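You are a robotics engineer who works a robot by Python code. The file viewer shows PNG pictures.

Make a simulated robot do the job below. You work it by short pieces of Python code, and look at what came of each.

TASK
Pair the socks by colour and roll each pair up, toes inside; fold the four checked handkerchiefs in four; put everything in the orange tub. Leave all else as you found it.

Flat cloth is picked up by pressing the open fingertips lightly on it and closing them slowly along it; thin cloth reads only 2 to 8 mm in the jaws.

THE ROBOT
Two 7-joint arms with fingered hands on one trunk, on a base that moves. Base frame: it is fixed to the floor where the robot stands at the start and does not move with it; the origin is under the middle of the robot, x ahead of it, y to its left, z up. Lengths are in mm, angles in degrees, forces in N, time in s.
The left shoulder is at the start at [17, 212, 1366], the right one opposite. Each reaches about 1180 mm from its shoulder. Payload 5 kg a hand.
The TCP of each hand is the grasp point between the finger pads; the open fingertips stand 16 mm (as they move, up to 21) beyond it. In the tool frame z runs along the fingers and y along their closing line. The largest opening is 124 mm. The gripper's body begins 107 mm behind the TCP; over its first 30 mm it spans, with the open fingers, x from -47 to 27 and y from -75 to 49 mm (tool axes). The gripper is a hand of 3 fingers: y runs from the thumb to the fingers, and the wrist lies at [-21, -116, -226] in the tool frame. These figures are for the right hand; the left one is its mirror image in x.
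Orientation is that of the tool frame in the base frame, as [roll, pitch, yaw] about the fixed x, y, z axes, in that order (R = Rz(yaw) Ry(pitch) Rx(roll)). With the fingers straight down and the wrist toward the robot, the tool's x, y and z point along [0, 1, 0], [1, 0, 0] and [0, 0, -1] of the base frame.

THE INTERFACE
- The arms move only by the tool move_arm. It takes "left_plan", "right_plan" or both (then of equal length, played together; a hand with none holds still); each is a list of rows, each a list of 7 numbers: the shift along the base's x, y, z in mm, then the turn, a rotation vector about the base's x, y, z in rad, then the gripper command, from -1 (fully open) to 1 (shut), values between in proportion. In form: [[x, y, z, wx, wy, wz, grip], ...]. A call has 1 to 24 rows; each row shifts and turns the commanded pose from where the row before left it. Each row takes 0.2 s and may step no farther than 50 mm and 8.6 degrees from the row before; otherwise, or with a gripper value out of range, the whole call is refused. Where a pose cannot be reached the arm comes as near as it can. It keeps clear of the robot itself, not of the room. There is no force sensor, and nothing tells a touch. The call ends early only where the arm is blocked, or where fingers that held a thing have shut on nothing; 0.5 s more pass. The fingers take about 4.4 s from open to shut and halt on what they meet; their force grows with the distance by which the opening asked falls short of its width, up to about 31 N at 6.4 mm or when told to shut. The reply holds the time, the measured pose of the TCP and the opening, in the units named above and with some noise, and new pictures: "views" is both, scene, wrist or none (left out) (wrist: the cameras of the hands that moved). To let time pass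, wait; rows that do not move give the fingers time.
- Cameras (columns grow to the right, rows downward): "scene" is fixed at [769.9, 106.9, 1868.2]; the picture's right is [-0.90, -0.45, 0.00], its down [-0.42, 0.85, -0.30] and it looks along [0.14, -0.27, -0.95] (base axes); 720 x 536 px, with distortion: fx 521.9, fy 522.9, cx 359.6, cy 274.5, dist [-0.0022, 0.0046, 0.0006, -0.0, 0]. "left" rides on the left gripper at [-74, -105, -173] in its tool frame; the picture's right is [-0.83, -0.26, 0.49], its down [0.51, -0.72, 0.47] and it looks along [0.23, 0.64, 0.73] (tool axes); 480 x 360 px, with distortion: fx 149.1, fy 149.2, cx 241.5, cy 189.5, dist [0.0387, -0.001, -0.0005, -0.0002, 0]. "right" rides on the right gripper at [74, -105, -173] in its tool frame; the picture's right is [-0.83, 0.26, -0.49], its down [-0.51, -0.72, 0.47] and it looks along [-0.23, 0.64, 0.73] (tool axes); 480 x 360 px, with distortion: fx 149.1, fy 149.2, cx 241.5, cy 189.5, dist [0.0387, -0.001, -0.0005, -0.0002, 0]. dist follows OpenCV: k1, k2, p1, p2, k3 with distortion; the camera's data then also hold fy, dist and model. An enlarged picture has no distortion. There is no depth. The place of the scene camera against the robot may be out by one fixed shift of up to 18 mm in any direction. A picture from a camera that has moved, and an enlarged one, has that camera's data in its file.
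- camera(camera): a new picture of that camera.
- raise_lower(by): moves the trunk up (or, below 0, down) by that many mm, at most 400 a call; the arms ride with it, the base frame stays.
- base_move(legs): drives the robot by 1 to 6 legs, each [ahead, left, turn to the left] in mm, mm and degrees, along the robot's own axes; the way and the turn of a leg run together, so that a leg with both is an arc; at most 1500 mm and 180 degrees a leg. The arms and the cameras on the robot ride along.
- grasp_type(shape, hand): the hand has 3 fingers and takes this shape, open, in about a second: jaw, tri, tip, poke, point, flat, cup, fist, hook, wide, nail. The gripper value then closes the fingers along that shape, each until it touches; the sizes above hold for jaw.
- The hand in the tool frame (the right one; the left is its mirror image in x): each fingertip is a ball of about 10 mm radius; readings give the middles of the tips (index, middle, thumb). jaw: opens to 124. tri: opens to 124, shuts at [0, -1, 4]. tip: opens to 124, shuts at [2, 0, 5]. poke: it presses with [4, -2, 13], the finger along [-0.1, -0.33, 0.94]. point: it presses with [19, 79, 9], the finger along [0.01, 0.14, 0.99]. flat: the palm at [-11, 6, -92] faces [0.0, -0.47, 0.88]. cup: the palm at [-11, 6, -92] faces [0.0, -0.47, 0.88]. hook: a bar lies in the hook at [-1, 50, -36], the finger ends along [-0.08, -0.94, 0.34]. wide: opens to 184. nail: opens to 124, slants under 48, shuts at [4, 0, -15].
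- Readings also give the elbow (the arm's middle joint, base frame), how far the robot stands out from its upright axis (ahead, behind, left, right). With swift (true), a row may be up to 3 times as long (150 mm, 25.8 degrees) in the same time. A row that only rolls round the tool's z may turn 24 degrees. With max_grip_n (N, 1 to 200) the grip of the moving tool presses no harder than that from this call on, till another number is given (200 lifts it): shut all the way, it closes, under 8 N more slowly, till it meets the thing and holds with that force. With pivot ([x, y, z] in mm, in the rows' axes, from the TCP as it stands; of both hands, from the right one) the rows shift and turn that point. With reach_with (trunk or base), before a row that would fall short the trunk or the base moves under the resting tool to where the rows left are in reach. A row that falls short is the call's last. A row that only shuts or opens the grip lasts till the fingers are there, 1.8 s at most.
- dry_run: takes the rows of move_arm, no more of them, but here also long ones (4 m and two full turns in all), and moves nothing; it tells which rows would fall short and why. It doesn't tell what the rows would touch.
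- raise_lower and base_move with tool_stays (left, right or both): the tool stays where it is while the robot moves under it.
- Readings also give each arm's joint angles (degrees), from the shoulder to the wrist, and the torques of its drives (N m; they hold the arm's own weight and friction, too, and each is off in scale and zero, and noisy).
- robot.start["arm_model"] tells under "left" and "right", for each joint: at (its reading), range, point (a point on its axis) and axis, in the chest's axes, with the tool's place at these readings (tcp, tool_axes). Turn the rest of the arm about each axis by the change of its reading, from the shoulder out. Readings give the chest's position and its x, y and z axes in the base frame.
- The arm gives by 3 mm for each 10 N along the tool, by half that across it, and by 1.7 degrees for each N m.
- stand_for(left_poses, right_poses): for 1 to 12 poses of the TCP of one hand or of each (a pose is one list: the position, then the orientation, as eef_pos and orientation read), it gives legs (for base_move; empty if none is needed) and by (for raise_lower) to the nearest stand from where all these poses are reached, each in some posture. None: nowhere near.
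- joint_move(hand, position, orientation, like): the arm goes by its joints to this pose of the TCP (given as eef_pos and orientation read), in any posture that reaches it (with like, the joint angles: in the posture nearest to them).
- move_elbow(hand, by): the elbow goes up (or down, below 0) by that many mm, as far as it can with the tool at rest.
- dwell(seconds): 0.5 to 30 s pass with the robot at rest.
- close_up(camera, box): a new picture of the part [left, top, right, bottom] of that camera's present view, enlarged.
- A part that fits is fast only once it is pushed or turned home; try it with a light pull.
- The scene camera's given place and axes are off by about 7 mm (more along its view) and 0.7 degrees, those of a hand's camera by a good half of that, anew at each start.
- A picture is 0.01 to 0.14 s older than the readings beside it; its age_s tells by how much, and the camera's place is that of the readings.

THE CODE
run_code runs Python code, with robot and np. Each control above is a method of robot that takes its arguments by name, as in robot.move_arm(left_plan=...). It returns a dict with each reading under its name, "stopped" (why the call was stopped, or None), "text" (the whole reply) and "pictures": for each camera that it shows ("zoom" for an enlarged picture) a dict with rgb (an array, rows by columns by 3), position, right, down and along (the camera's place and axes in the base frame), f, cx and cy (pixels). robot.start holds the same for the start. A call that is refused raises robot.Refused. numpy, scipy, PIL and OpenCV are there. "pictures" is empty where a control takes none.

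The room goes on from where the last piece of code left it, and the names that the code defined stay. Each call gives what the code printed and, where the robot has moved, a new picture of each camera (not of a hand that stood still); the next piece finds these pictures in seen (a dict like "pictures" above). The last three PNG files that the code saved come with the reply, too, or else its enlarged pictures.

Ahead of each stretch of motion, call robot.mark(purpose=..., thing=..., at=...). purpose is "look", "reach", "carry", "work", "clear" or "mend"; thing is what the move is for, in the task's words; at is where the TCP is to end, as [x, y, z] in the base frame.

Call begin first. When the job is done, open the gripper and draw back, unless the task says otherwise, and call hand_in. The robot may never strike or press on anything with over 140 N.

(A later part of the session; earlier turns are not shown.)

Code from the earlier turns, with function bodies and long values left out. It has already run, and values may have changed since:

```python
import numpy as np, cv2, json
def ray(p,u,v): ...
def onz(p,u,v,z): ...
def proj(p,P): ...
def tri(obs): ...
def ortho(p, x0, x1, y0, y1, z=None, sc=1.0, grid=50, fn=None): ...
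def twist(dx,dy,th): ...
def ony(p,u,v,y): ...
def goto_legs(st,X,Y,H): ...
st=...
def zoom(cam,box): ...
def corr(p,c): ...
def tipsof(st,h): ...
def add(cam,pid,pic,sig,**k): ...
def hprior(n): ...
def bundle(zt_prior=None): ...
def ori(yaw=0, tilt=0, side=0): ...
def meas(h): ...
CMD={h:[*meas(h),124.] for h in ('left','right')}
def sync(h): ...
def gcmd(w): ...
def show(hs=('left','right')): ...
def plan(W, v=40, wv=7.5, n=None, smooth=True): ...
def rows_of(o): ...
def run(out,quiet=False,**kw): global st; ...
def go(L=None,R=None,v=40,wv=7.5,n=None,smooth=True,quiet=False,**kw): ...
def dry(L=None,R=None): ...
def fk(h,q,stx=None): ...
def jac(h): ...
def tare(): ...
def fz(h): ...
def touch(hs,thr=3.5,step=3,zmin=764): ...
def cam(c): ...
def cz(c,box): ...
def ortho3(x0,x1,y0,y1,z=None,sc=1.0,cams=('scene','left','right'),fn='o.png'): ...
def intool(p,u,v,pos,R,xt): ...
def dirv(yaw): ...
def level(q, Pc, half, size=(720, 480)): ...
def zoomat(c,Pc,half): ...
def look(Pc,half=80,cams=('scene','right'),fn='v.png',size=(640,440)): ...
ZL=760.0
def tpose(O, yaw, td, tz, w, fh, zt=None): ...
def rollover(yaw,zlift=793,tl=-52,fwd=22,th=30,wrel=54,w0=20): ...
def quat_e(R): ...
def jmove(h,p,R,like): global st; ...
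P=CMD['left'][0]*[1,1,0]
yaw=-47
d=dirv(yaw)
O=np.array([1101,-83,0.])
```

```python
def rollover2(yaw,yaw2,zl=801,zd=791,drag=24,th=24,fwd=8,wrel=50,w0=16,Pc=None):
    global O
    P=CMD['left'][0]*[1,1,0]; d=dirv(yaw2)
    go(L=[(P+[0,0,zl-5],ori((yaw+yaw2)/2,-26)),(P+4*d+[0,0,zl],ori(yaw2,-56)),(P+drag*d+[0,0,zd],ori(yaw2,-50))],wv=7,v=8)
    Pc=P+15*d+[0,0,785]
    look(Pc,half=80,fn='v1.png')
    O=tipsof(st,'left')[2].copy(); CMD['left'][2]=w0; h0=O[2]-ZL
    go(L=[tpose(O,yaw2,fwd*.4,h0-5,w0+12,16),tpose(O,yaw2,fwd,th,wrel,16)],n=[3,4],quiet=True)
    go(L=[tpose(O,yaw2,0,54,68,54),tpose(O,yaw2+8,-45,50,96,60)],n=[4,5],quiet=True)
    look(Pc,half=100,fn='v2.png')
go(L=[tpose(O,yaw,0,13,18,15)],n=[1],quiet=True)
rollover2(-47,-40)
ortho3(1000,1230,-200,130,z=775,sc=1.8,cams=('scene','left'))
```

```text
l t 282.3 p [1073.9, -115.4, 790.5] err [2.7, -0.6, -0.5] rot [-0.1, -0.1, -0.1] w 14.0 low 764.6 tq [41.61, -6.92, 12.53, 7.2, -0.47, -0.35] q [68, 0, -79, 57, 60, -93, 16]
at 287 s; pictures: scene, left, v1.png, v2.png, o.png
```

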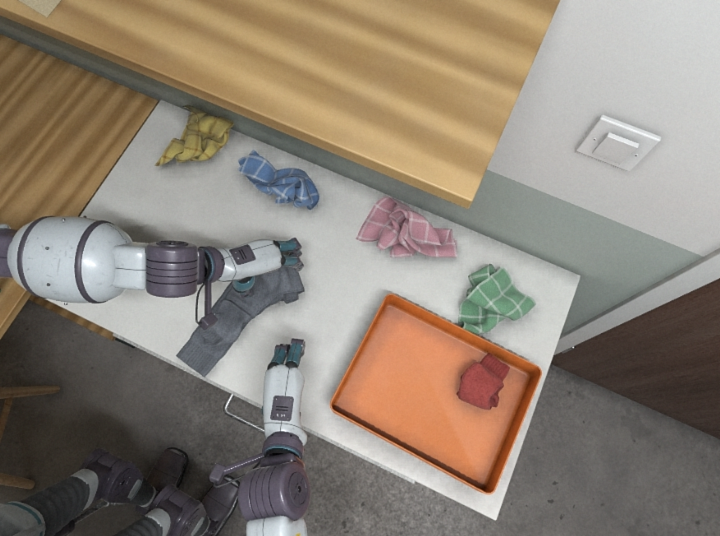

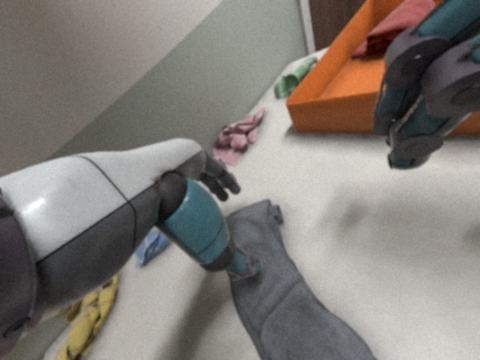

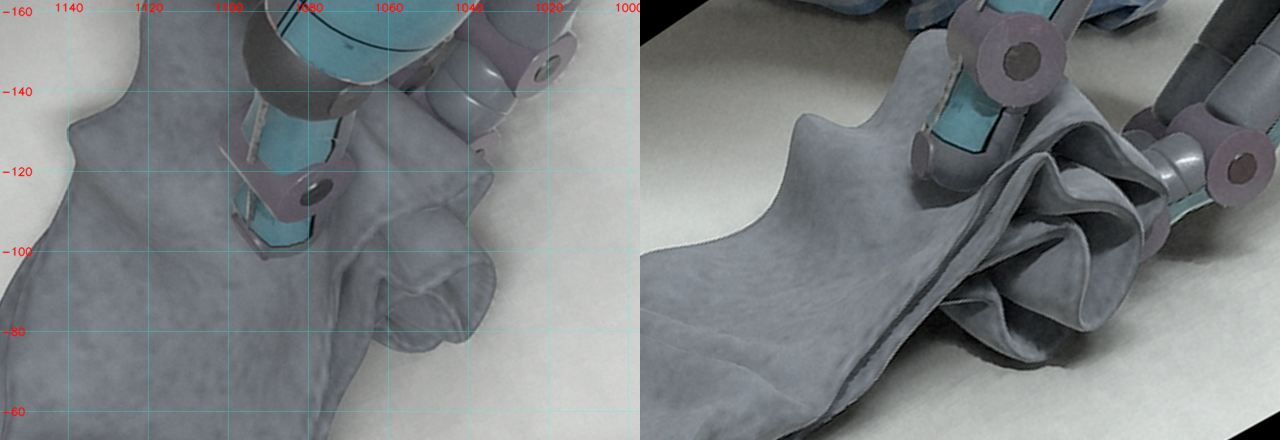

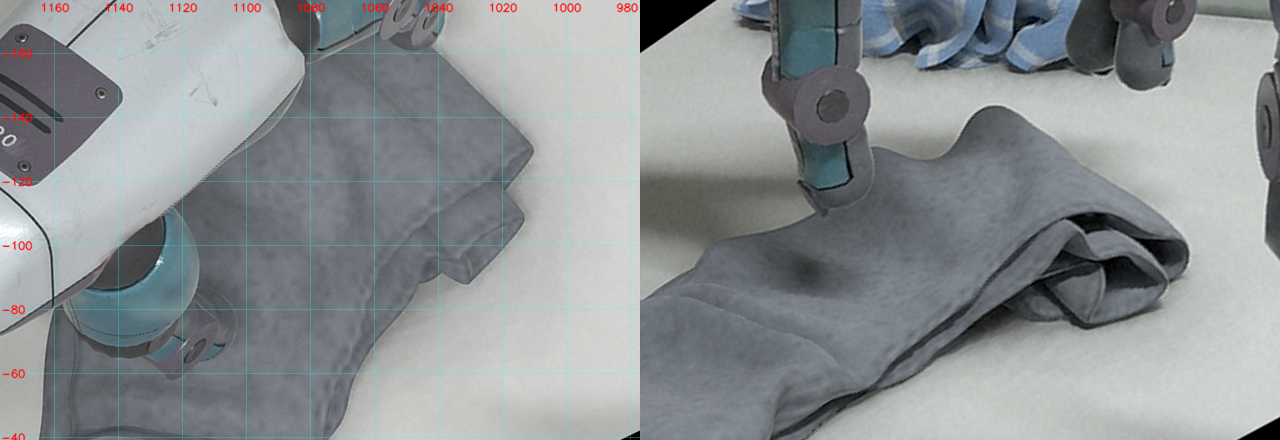

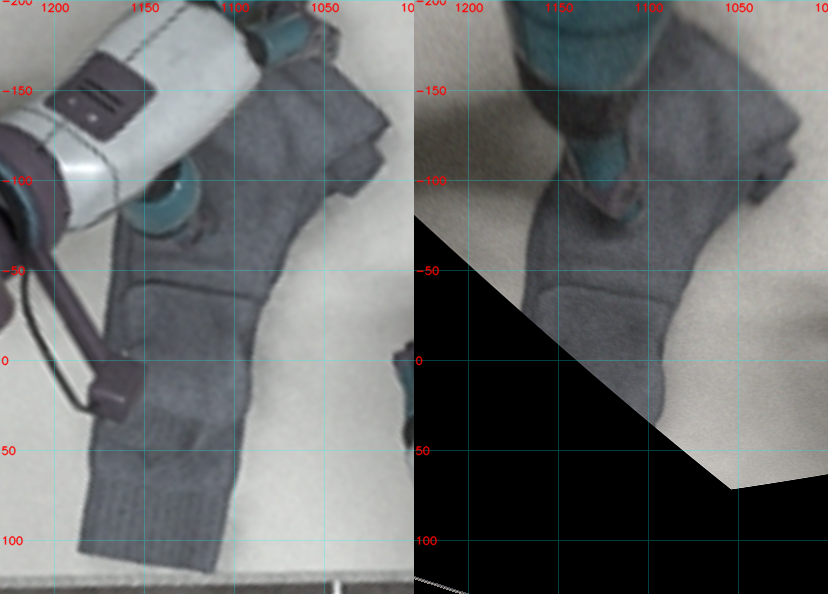

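```python
def gather(yaw,O_,w,fh=(22,17,16),wend=24,Pc=None):
    global O
    O=np.array([*O_,0.]); d=dirv(yaw)
    go(L=[tpose(O,yaw,0,38,w,50),tpose(O,yaw,0,11.5,w,fh[0])],n=[2,4],quiet=True)
    go(L=[tpose(O,yaw,0,11.5,55,fh[1]),tpose(O,yaw,0,13,wend,fh[2])],n=[int((w-55)/5)+1,6]); print(st['left_fingertips'])
    look(O+28*d+[0,0,785],half=80,fn='v0.png')
gather(-31,(1110,-67),100)
```

```text
l t 292.1 p [1101.1, -87.1, 777.4] err [2.7, -0.8, -1.0] rot [0.2, 0.2, -0.2] w 25.2 low 763.4 tq [28.9, 0.92, 14.11, 10.73, -0.98, 1.05] q [47, 28, -74, 104, 12, -57, 48]
[[-7.7, 20.1, 4.2], [15.2, 22.3, 4.8], [-1.3, -14.7, 2.5]]
at 292 s; pictures: scene, left, v0.png
```

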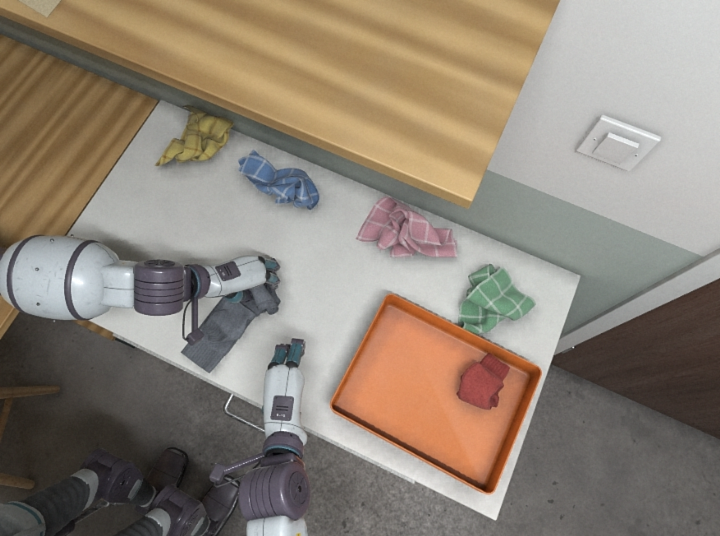

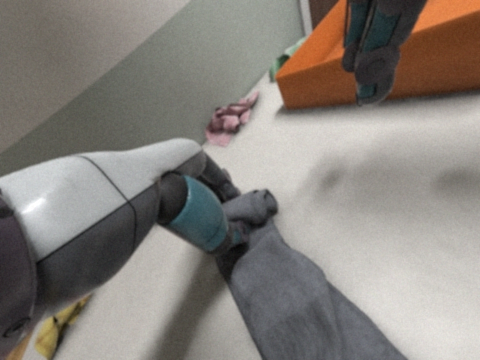

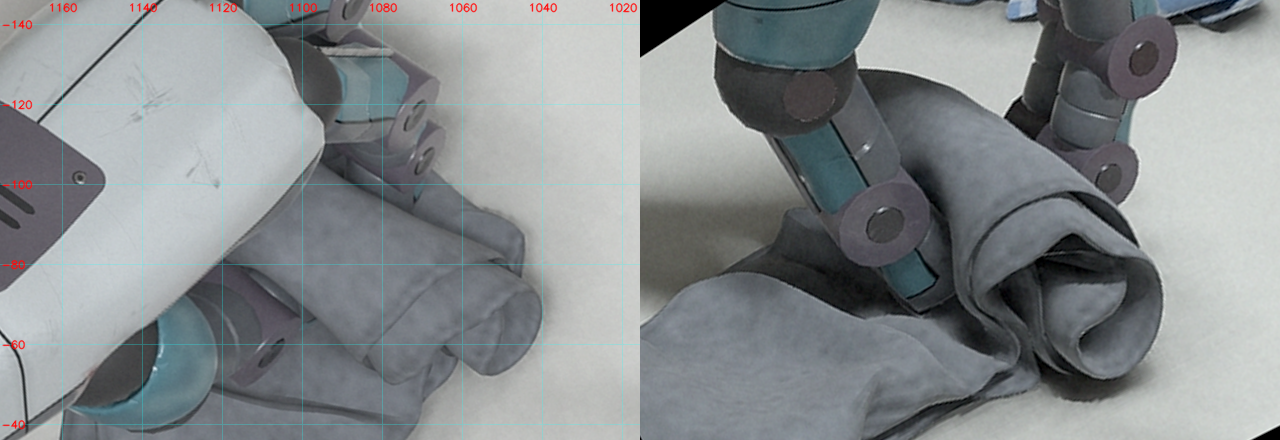

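```python
go(L=[tpose(O,-31,0,13,19,15)],n=[1],quiet=True)
rollover2(-31,-22,zl=803,zd=793,drag=26,th=28,fwd=16,wrel=54,w0=18)
ortho3(1000,1230,-200,130,z=775,sc=1.8,cams=('scene','left'))
```

```text
l t 296.3 p [1092.2, -109.2, 792.3] err [2.3, -0.8, -0.7] rot [-0.0, -0.1, 0.0] w 18.4 low 764.6 tq [38.69, -5.81, 11.98, 8.3, 0.14, 0.02] q [64, 4, -72, 62, 58, -96, 32]
at 301 s; pictures: scene, left, v1.png, v2.png, o.png
```

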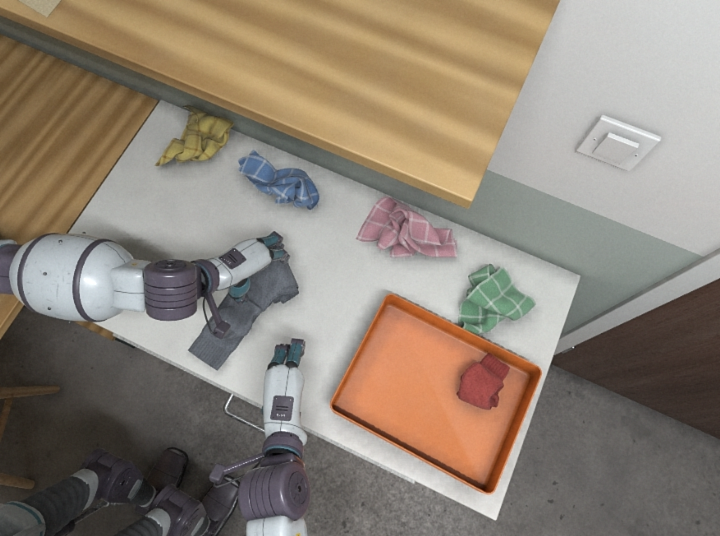

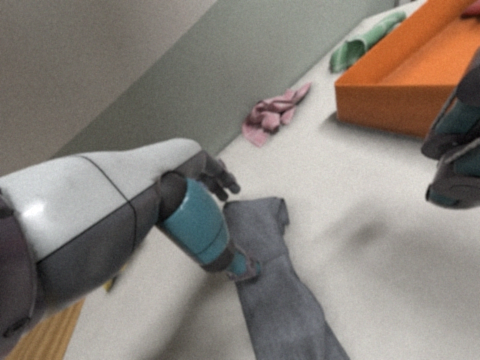

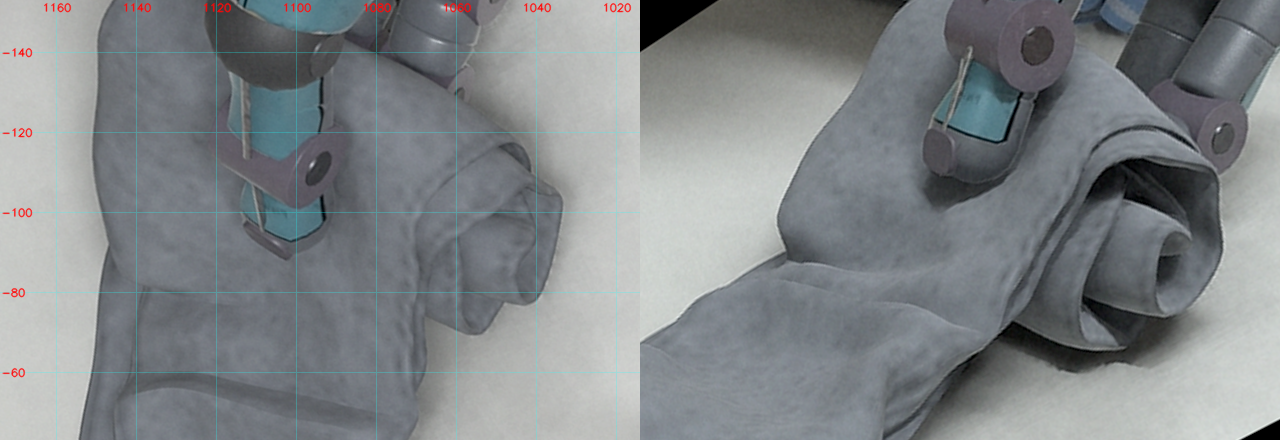

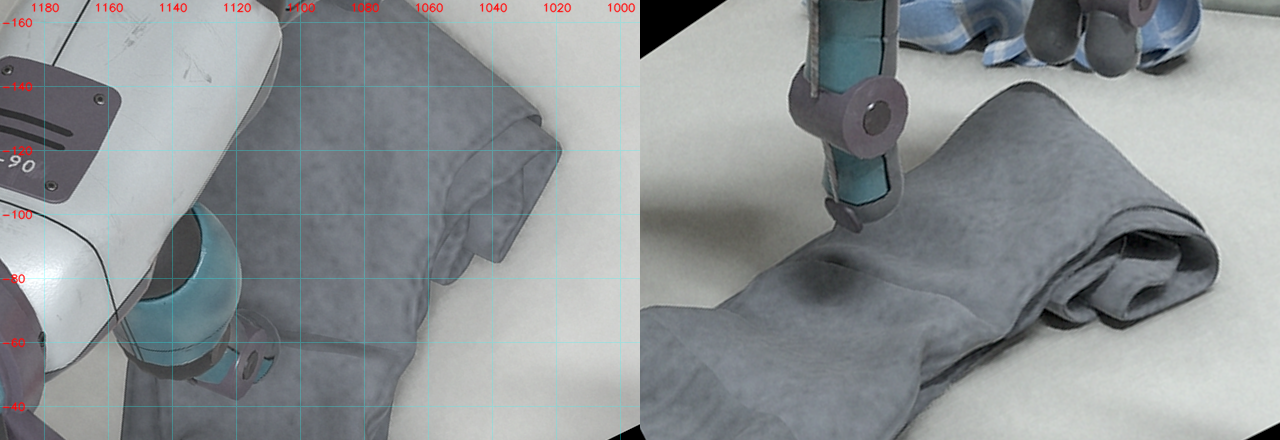

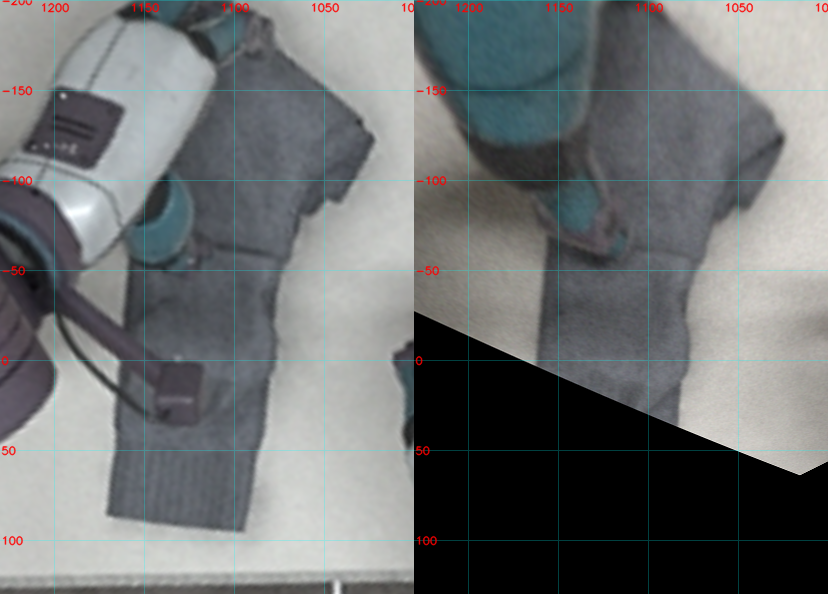

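```python
go(L=[tpose(np.array([1112,-44,0.]),-24,0,48,112,58)],n=[3],quiet=True)
gather(-24,(1112,-44),114,fh=(22,18,17),wend=26)
```

```text
l t 308.1 p [1104.7, -65.3, 777.7] err [2.2, 0.1, -1.2] rot [0.3, 0.3, -0.2] w 31.1 low 764.2 tq [28.02, 1.57, 12.8, 10.57, -1.07, 0.89] q [46, 28, -76, 108, 5, -63, 59]
[[-7.6, 22.4, 2.8], [15.9, 24.1, 4.0], [-1.2, -17.9, 1.4]]
at 309 s; pictures: scene, left, v0.png
```

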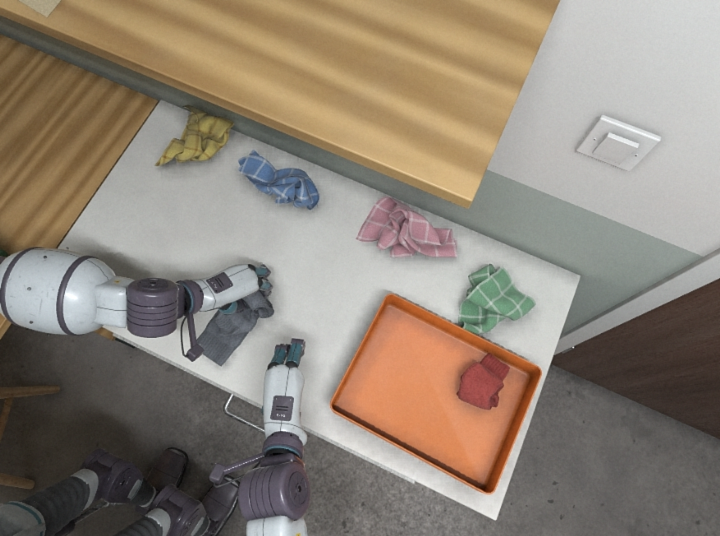

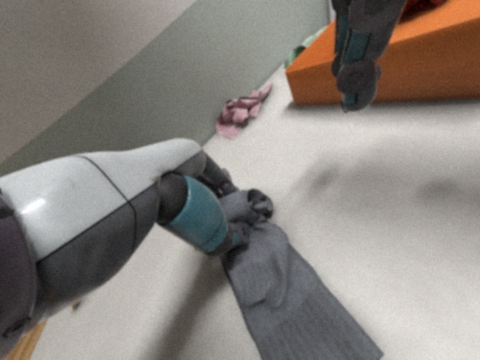

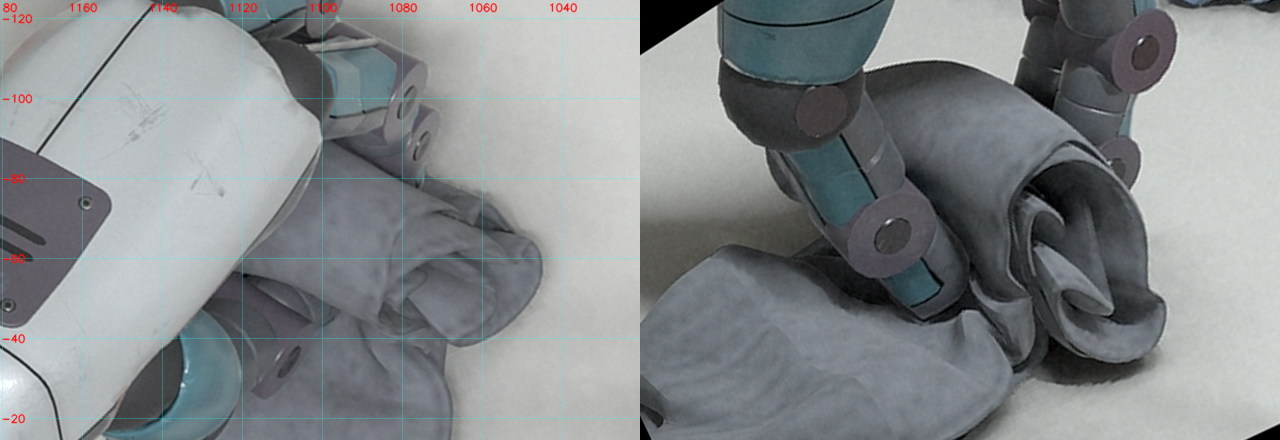

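```python
go(L=[tpose(O,-24,0,13,23,16)],n=[1],quiet=True)
rollover2(-24,-16,zl=804,zd=795,drag=26,th=30,fwd=22,wrel=58,w0=22)
ortho3(1000,1230,-200,130,z=775,sc=1.8,cams=('scene','left'))
```

```text
l t 312.5 p [1098.3, -90.6, 794.5] err [2.4, -1.5, -0.5] rot [0.1, 0.1, -0.0] w 22.0 low 766.3 tq [40.21, -5.27, 11.67, 8.29, 0.13, -0.08] q [62, 7, -70, 68, 58, -97, 39]
at 317 s; pictures: scene, left, v1.png, v2.png, o.png
```

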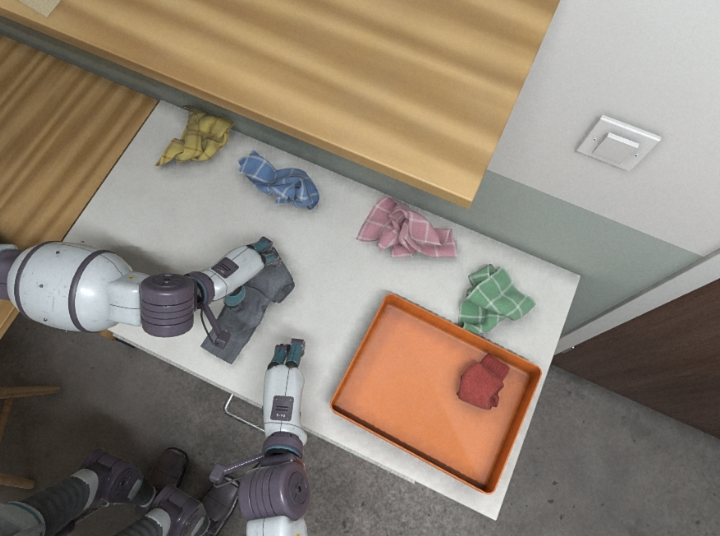

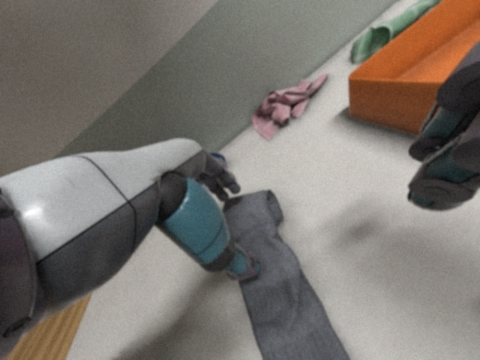

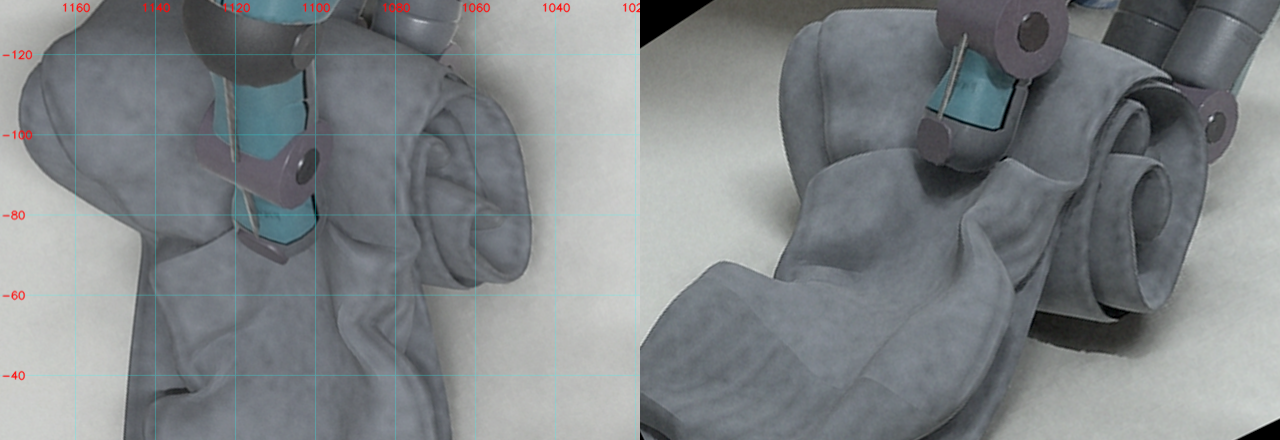

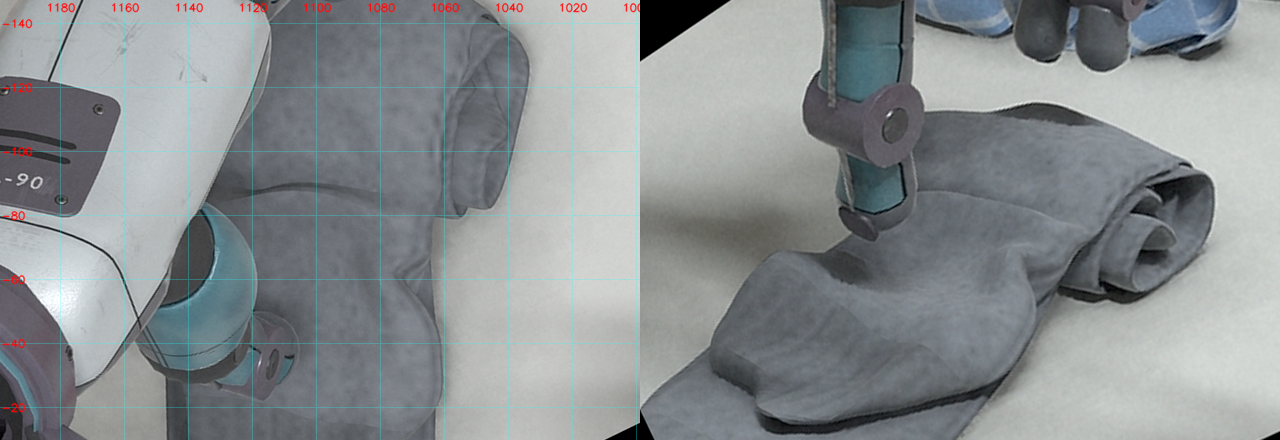

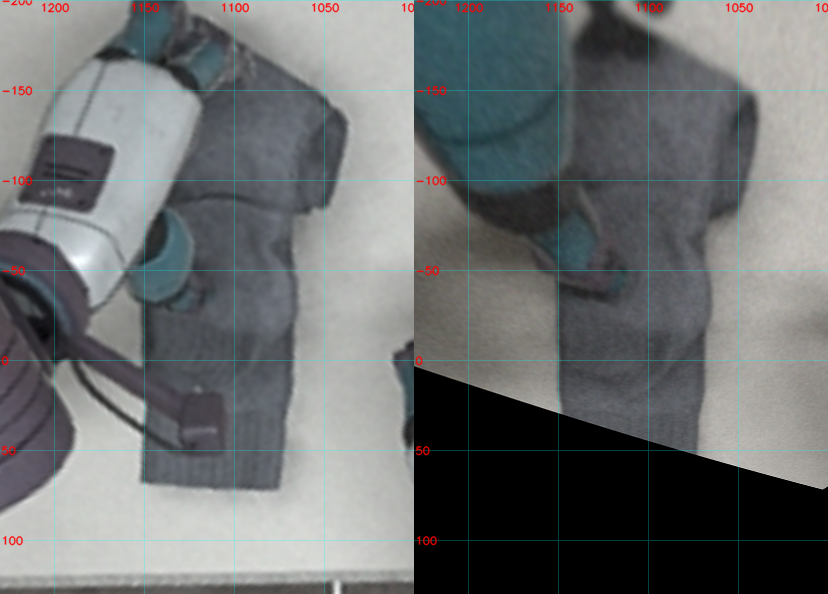

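```python
C=np.array([1095,-125,0.]); Y=-105; d=dirv(Y+90)
r_=dry(L=[(C+[0,0,850],ori(Y+30,0,-15),120),(C+[0,0,840],ori(Y,0,-40),120),(C+[0,0,784],ori(Y,0,-55)),(C+[0,0,980],ori(Y,0,-55)),(C-190*d+[0,0,810],ori(Y,0,-50)),(C-160*d+[0,0,800],ori(Y,0,0)),(C-130*d+[0,0,795],ori(Y,0,40)),(C-120*d+[0,0,790],ori(Y,0,50)),(C-110*d+[0,0,790],ori(Y,0,60))])
go(L=[(C+[0,0,850],ori(Y+45,0,-15),118),(C-25*d+[0,0,838],ori(Y,0,-40),124)],v=25)
ortho3(1010,1200,-220,-20,z=780,sc=2.3)
```

```text
every row is in reach
left fingertips at the last pose, as now bent (base frame): [[1073.0, 4.0, 794.0], [1070.0, -8.0, 773.0], [1183.0, -31.0, 787.0]]
l t 320.6 p [1105.1, -101.3, 836.7] err [3.6, -0.4, -1.3] rot [0.1, -0.1, 0.1] w 120.2 low 819.2 tq [34.8, 2.27, 16.43, 6.19, -0.45, 1.3] q [77, 34, -105, 107, 26, -23, -12]
at 321 s; pictures: scene, left, o.png
```

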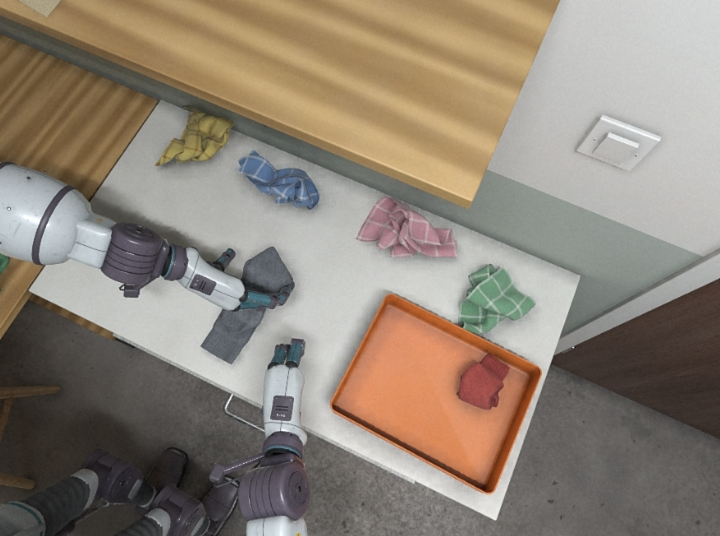

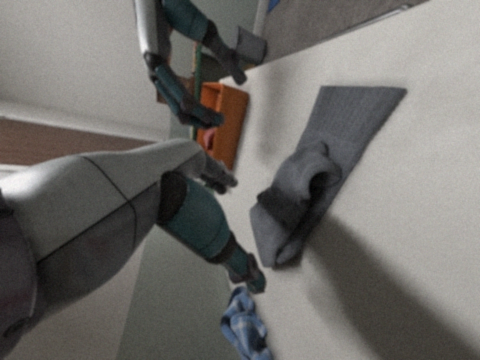

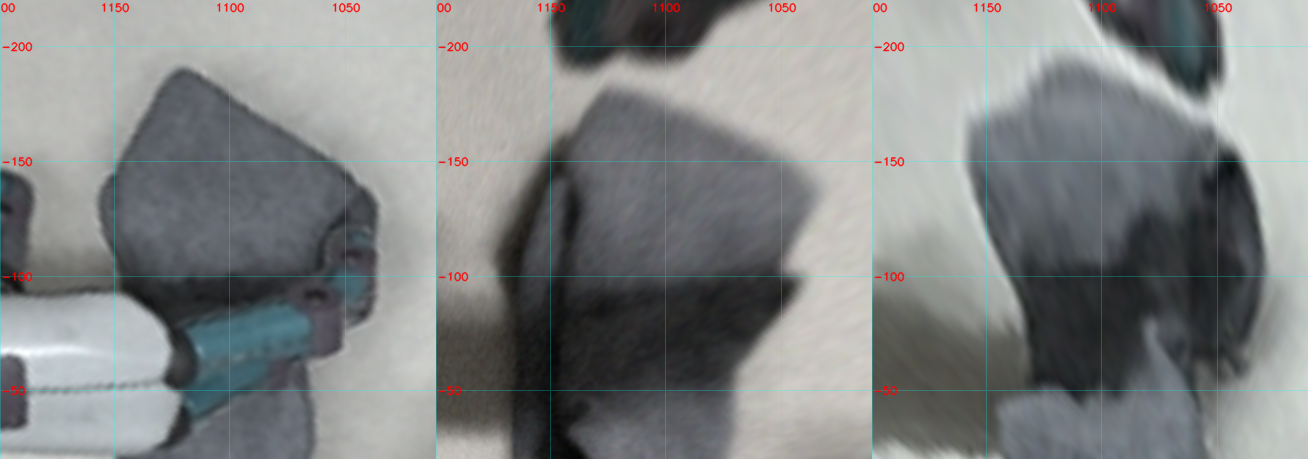

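```python
C=np.array([1089,-126,0.]); Y=-109; d=dirv(Y+90)
go(L=[(C-8*d+[0,0,812],ori(Y,0,-50)),(C+[0,0,783],ori(Y,0,-55))],v=12,quiet=True)
look(C+[0,0,780],half=100,cams=('scene','right','left'),fn='v0.png',size=(480,420))
go(L=[(None,None,70)],n=[10])
look(C+[0,0,780],half=100,cams=('scene','right','left'),fn='v1.png',size=(480,420))
```

```text
l t 325.3 p [1091.9, -126.7, 781.8] err [2.9, -0.7, -1.2] rot [0.0, -0.2, 0.1] w 64.3 low 762.2 tq [32.0, 2.92, 16.5, 8.71, -0.4, 1.23] q [60, 33, -93, 98, 5, -14, -17]
at 326 s; pictures: scene, left, v0.png, v1.png
```

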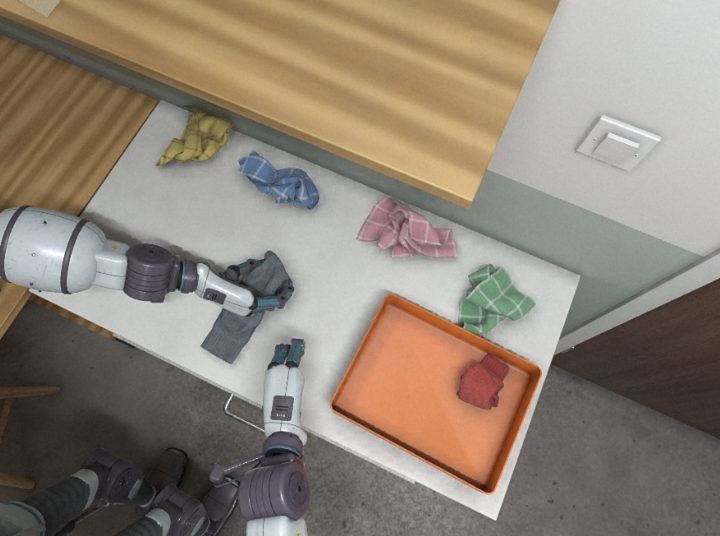

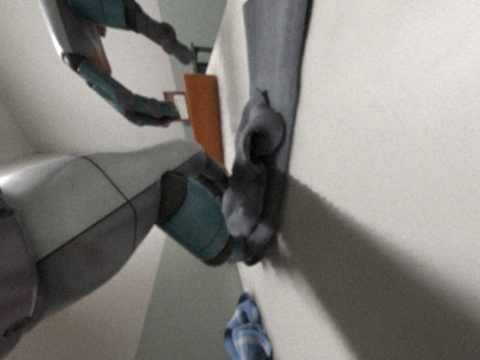

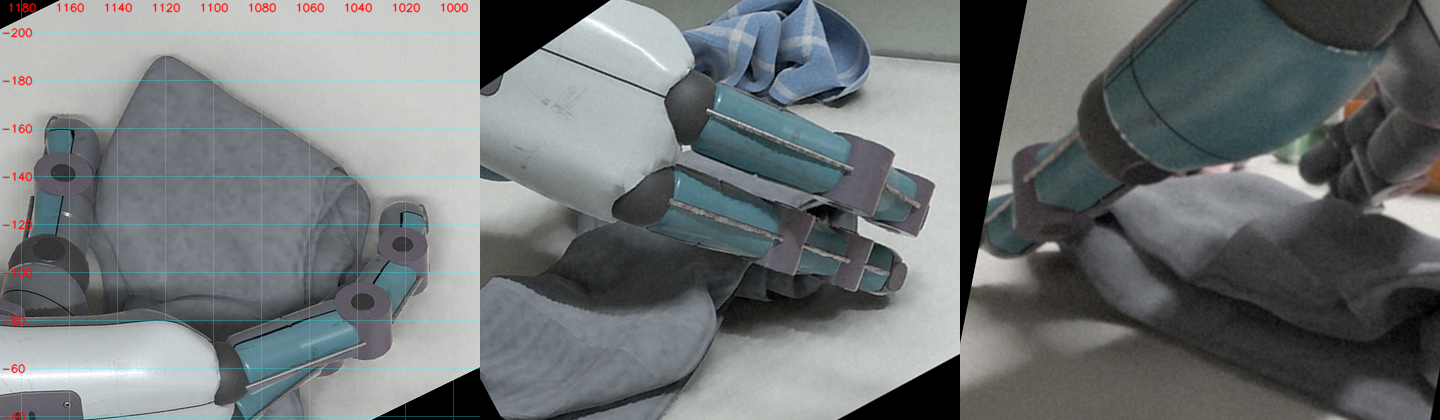

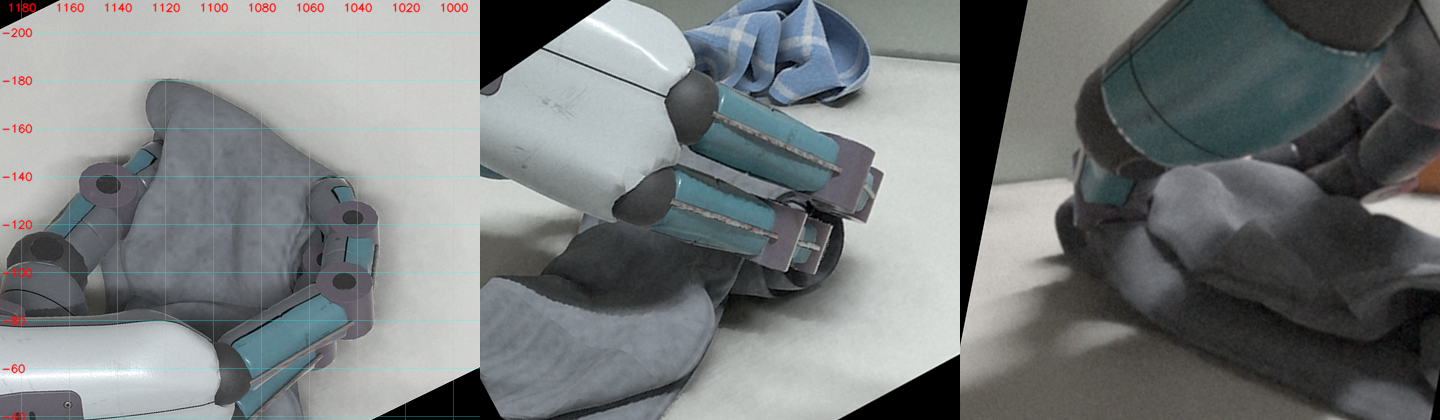

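```python
go(L=[(None,None,58)],n=[2],quiet=True)
go(L=[(C+[0,0,845],)],v=14)
look(C+[0,0,820],half=120,cams=('scene','right','left'),fn='v0.png',size=(480,420))
```

```text
l t 329.3 p [1092.2, -126.5, 843.5] err [3.2, -0.5, -1.5] rot [0.1, -0.1, 0.1] w 55.4 low 823.7 tq [34.39, 1.38, 17.64, 7.42, -0.38, 1.18] q [66, 36, -96, 105, 8, -18, -15]
at 329 s; pictures: scene, left, v0.png
```

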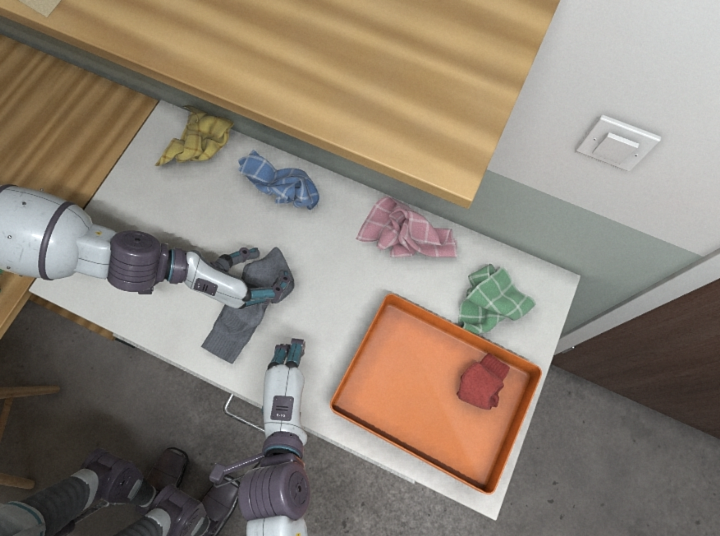

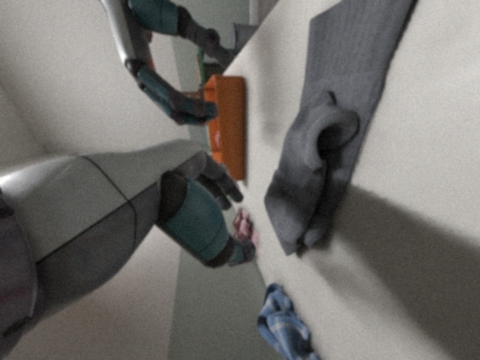

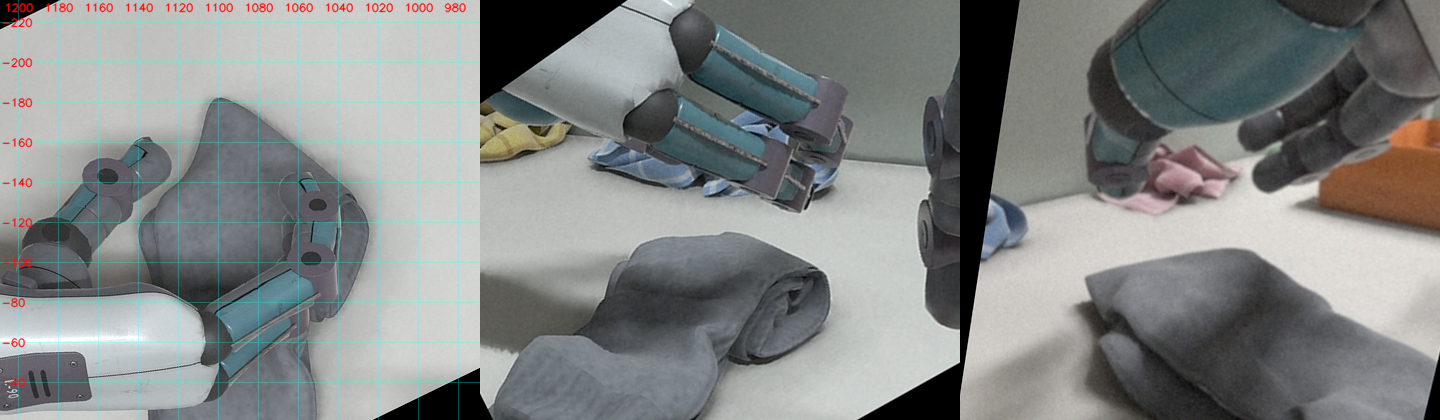

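```python
robot.mark(purpose='mend',thing='grey socks',at=[1100,-85,778])
Oq=np.array([1106,-62,0.])
go(L=[([1092,-120,850],ori(-60,0,-25),85),tpose(Oq,-16,0,56,98,66)],v=25)
ortho3(1010,1200,-220,90,z=778,sc=2.0,cams=('scene','left'))
```

```text
l t 332.8 p [1092.7, -119.9, 823.6] err [3.1, -0.8, -1.3] rot [0.4, 0.3, 0.1] w 98.8 low 803.8 tq [30.52, -3.32, 11.12, 10.13, -1.31, 0.83] q [42, 20, -63, 104, 6, -72, 51]
at 333 s; pictures: scene, left, o.png
```

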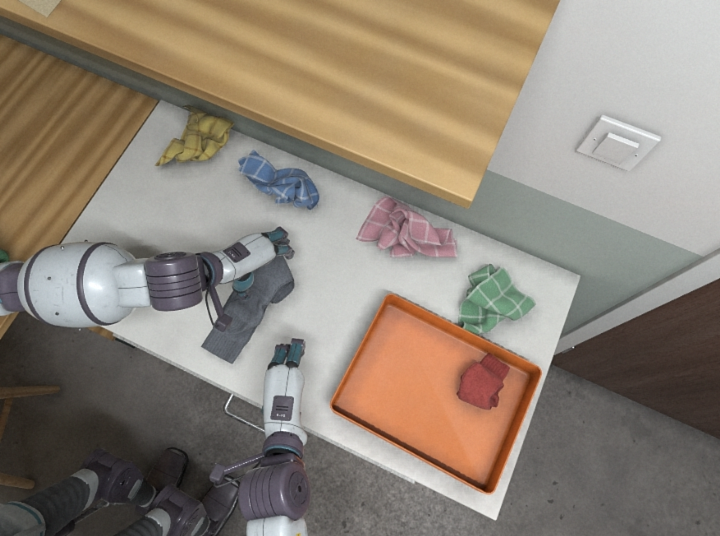

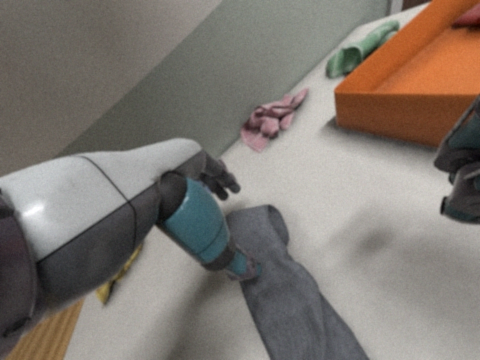

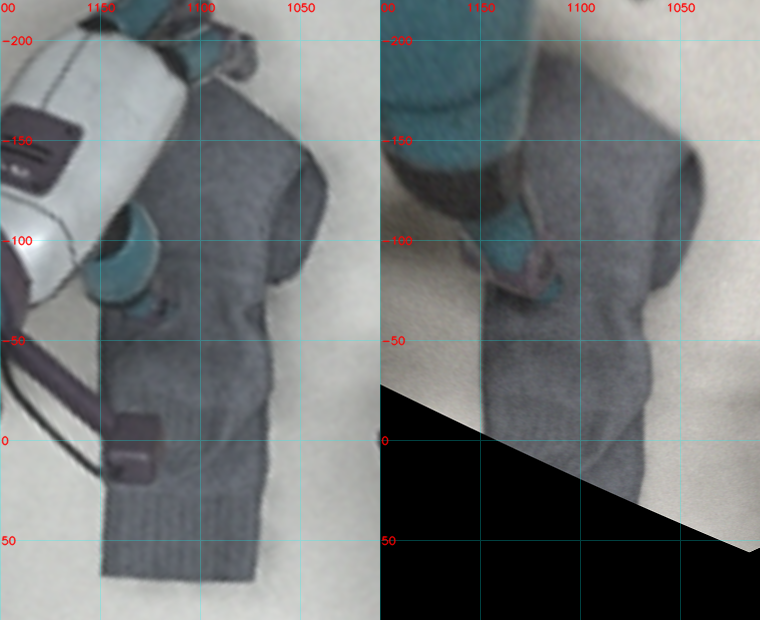

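```python
robot.mark(purpose='work',thing='grey socks',at=[1100,-50,795])
gather(-15,(1102,-58),102,fh=(22,17,16),wend=22)
P=CMD['left'][0]*[1,1,0]; d=dirv(-8)
go(L=[(P+[0,0,830],ori(-12,8)),(P+25*d+[0,0,900],ori(-8,22)),(P+45*d+[0,0,945],ori(-8,30))],v=20)
look(P+35*d+[0,0,870],half=140,cams=('scene','right','left'),fn='v1.png',size=(480,480))
```

```text
l t 337.9 p [1099.2, -78.4, 778.6] err [2.8, 0.4, 0.2] rot [0.4, 0.1, -0.3] w 26.5 low 763.3 tq [23.75, -1.42, 10.5, 11.11, -1.2, 0.56] q [37, 21, -64, 106, -1, -70, 54]
[[-7.2, 22.7, 5.2], [15.3, 21.4, 4.3], [0.0, -23.8, 2.8]]
l t 341.1 p [1092.8, -124.1, 944.4] err [2.6, -0.7, -0.6] rot [0.3, -0.0, -0.2] w 15.5 low 920.8 tq [26.61, -3.2, 11.17, 11.07, -2.0, 1.21] q [39, 21, -64, 117, -22, -76, 62]
at 342 s; pictures: scene, left, v0.png, v1.png
```

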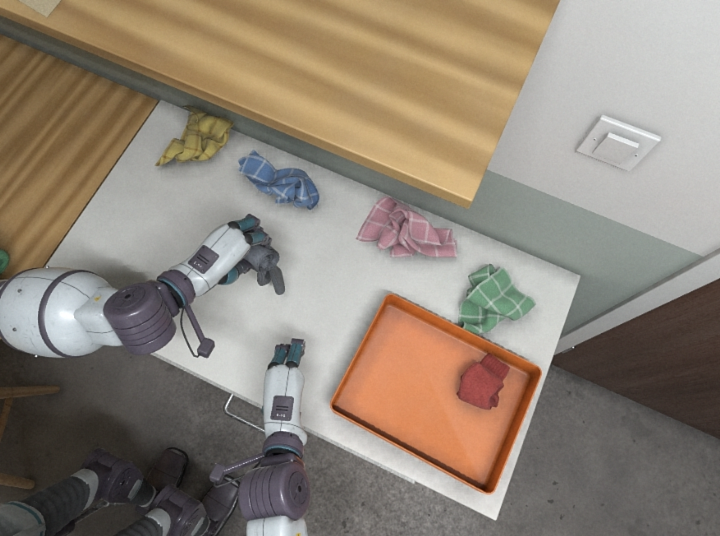

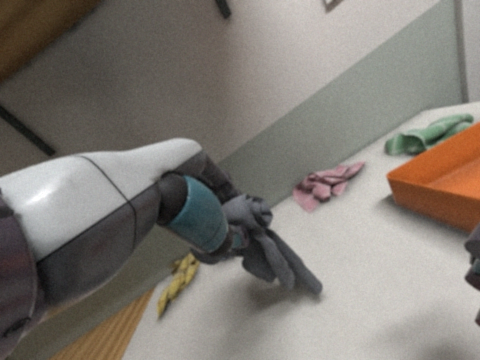

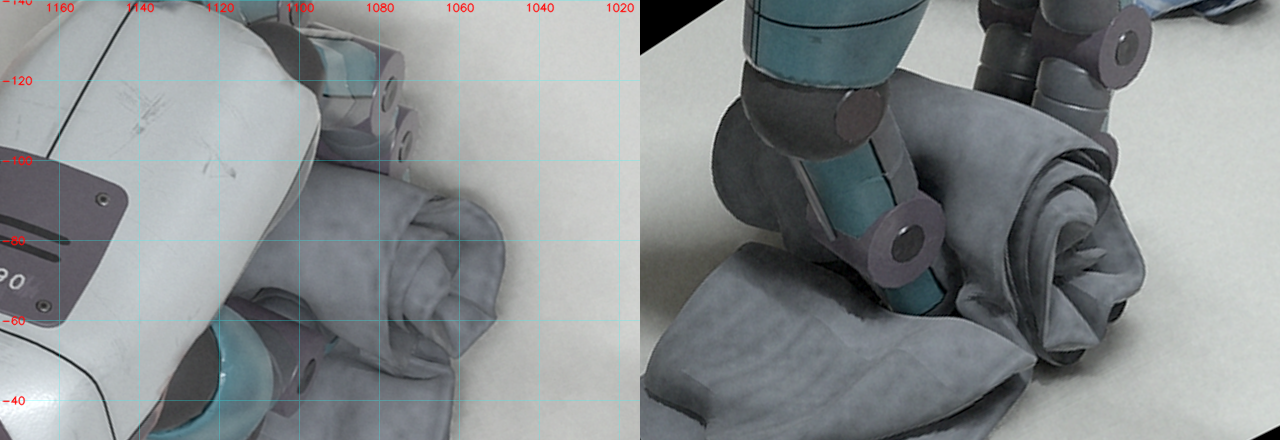

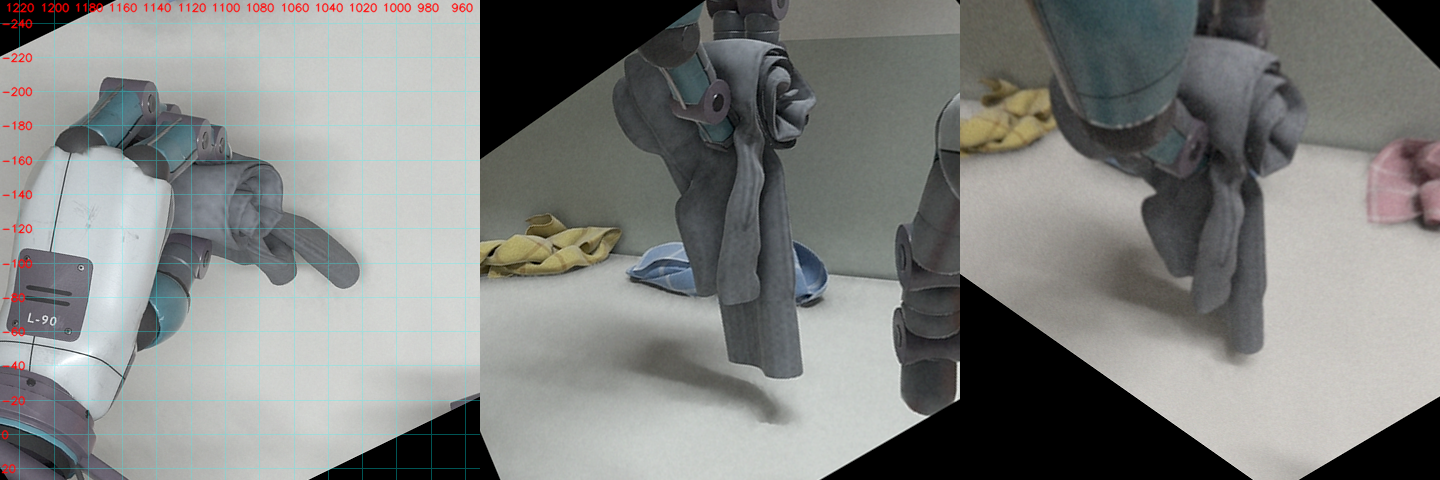

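```python
P=CMD['left'][0]*[1,1,0]; d=dirv(-8)
go(L=[(P+[0,0,925],ori(-8,40)),(P-18*d+[0,0,903],),(P-60*d+[0,0,868],),(P-105*d+[0,0,828],ori(-8,36)),(P-130*d+[0,0,797],ori(-8,28))],v=14,wv=6)
look(P-75*d+[0,0,785],half=120,cams=('scene','right','left'),fn='v1.png',size=(480,440))
```

```text
l t 346.5 p [1110.9, 4.4, 796.1] err [2.6, -1.0, -0.9] rot [0.2, 0.2, -0.1] w 15.5 low 773.1 tq [15.74, -0.14, 8.04, 13.84, -1.93, 0.7] q [25, 26, -71, 115, -39, -70, 74]
at 347 s; pictures: scene, left, v1.png
```

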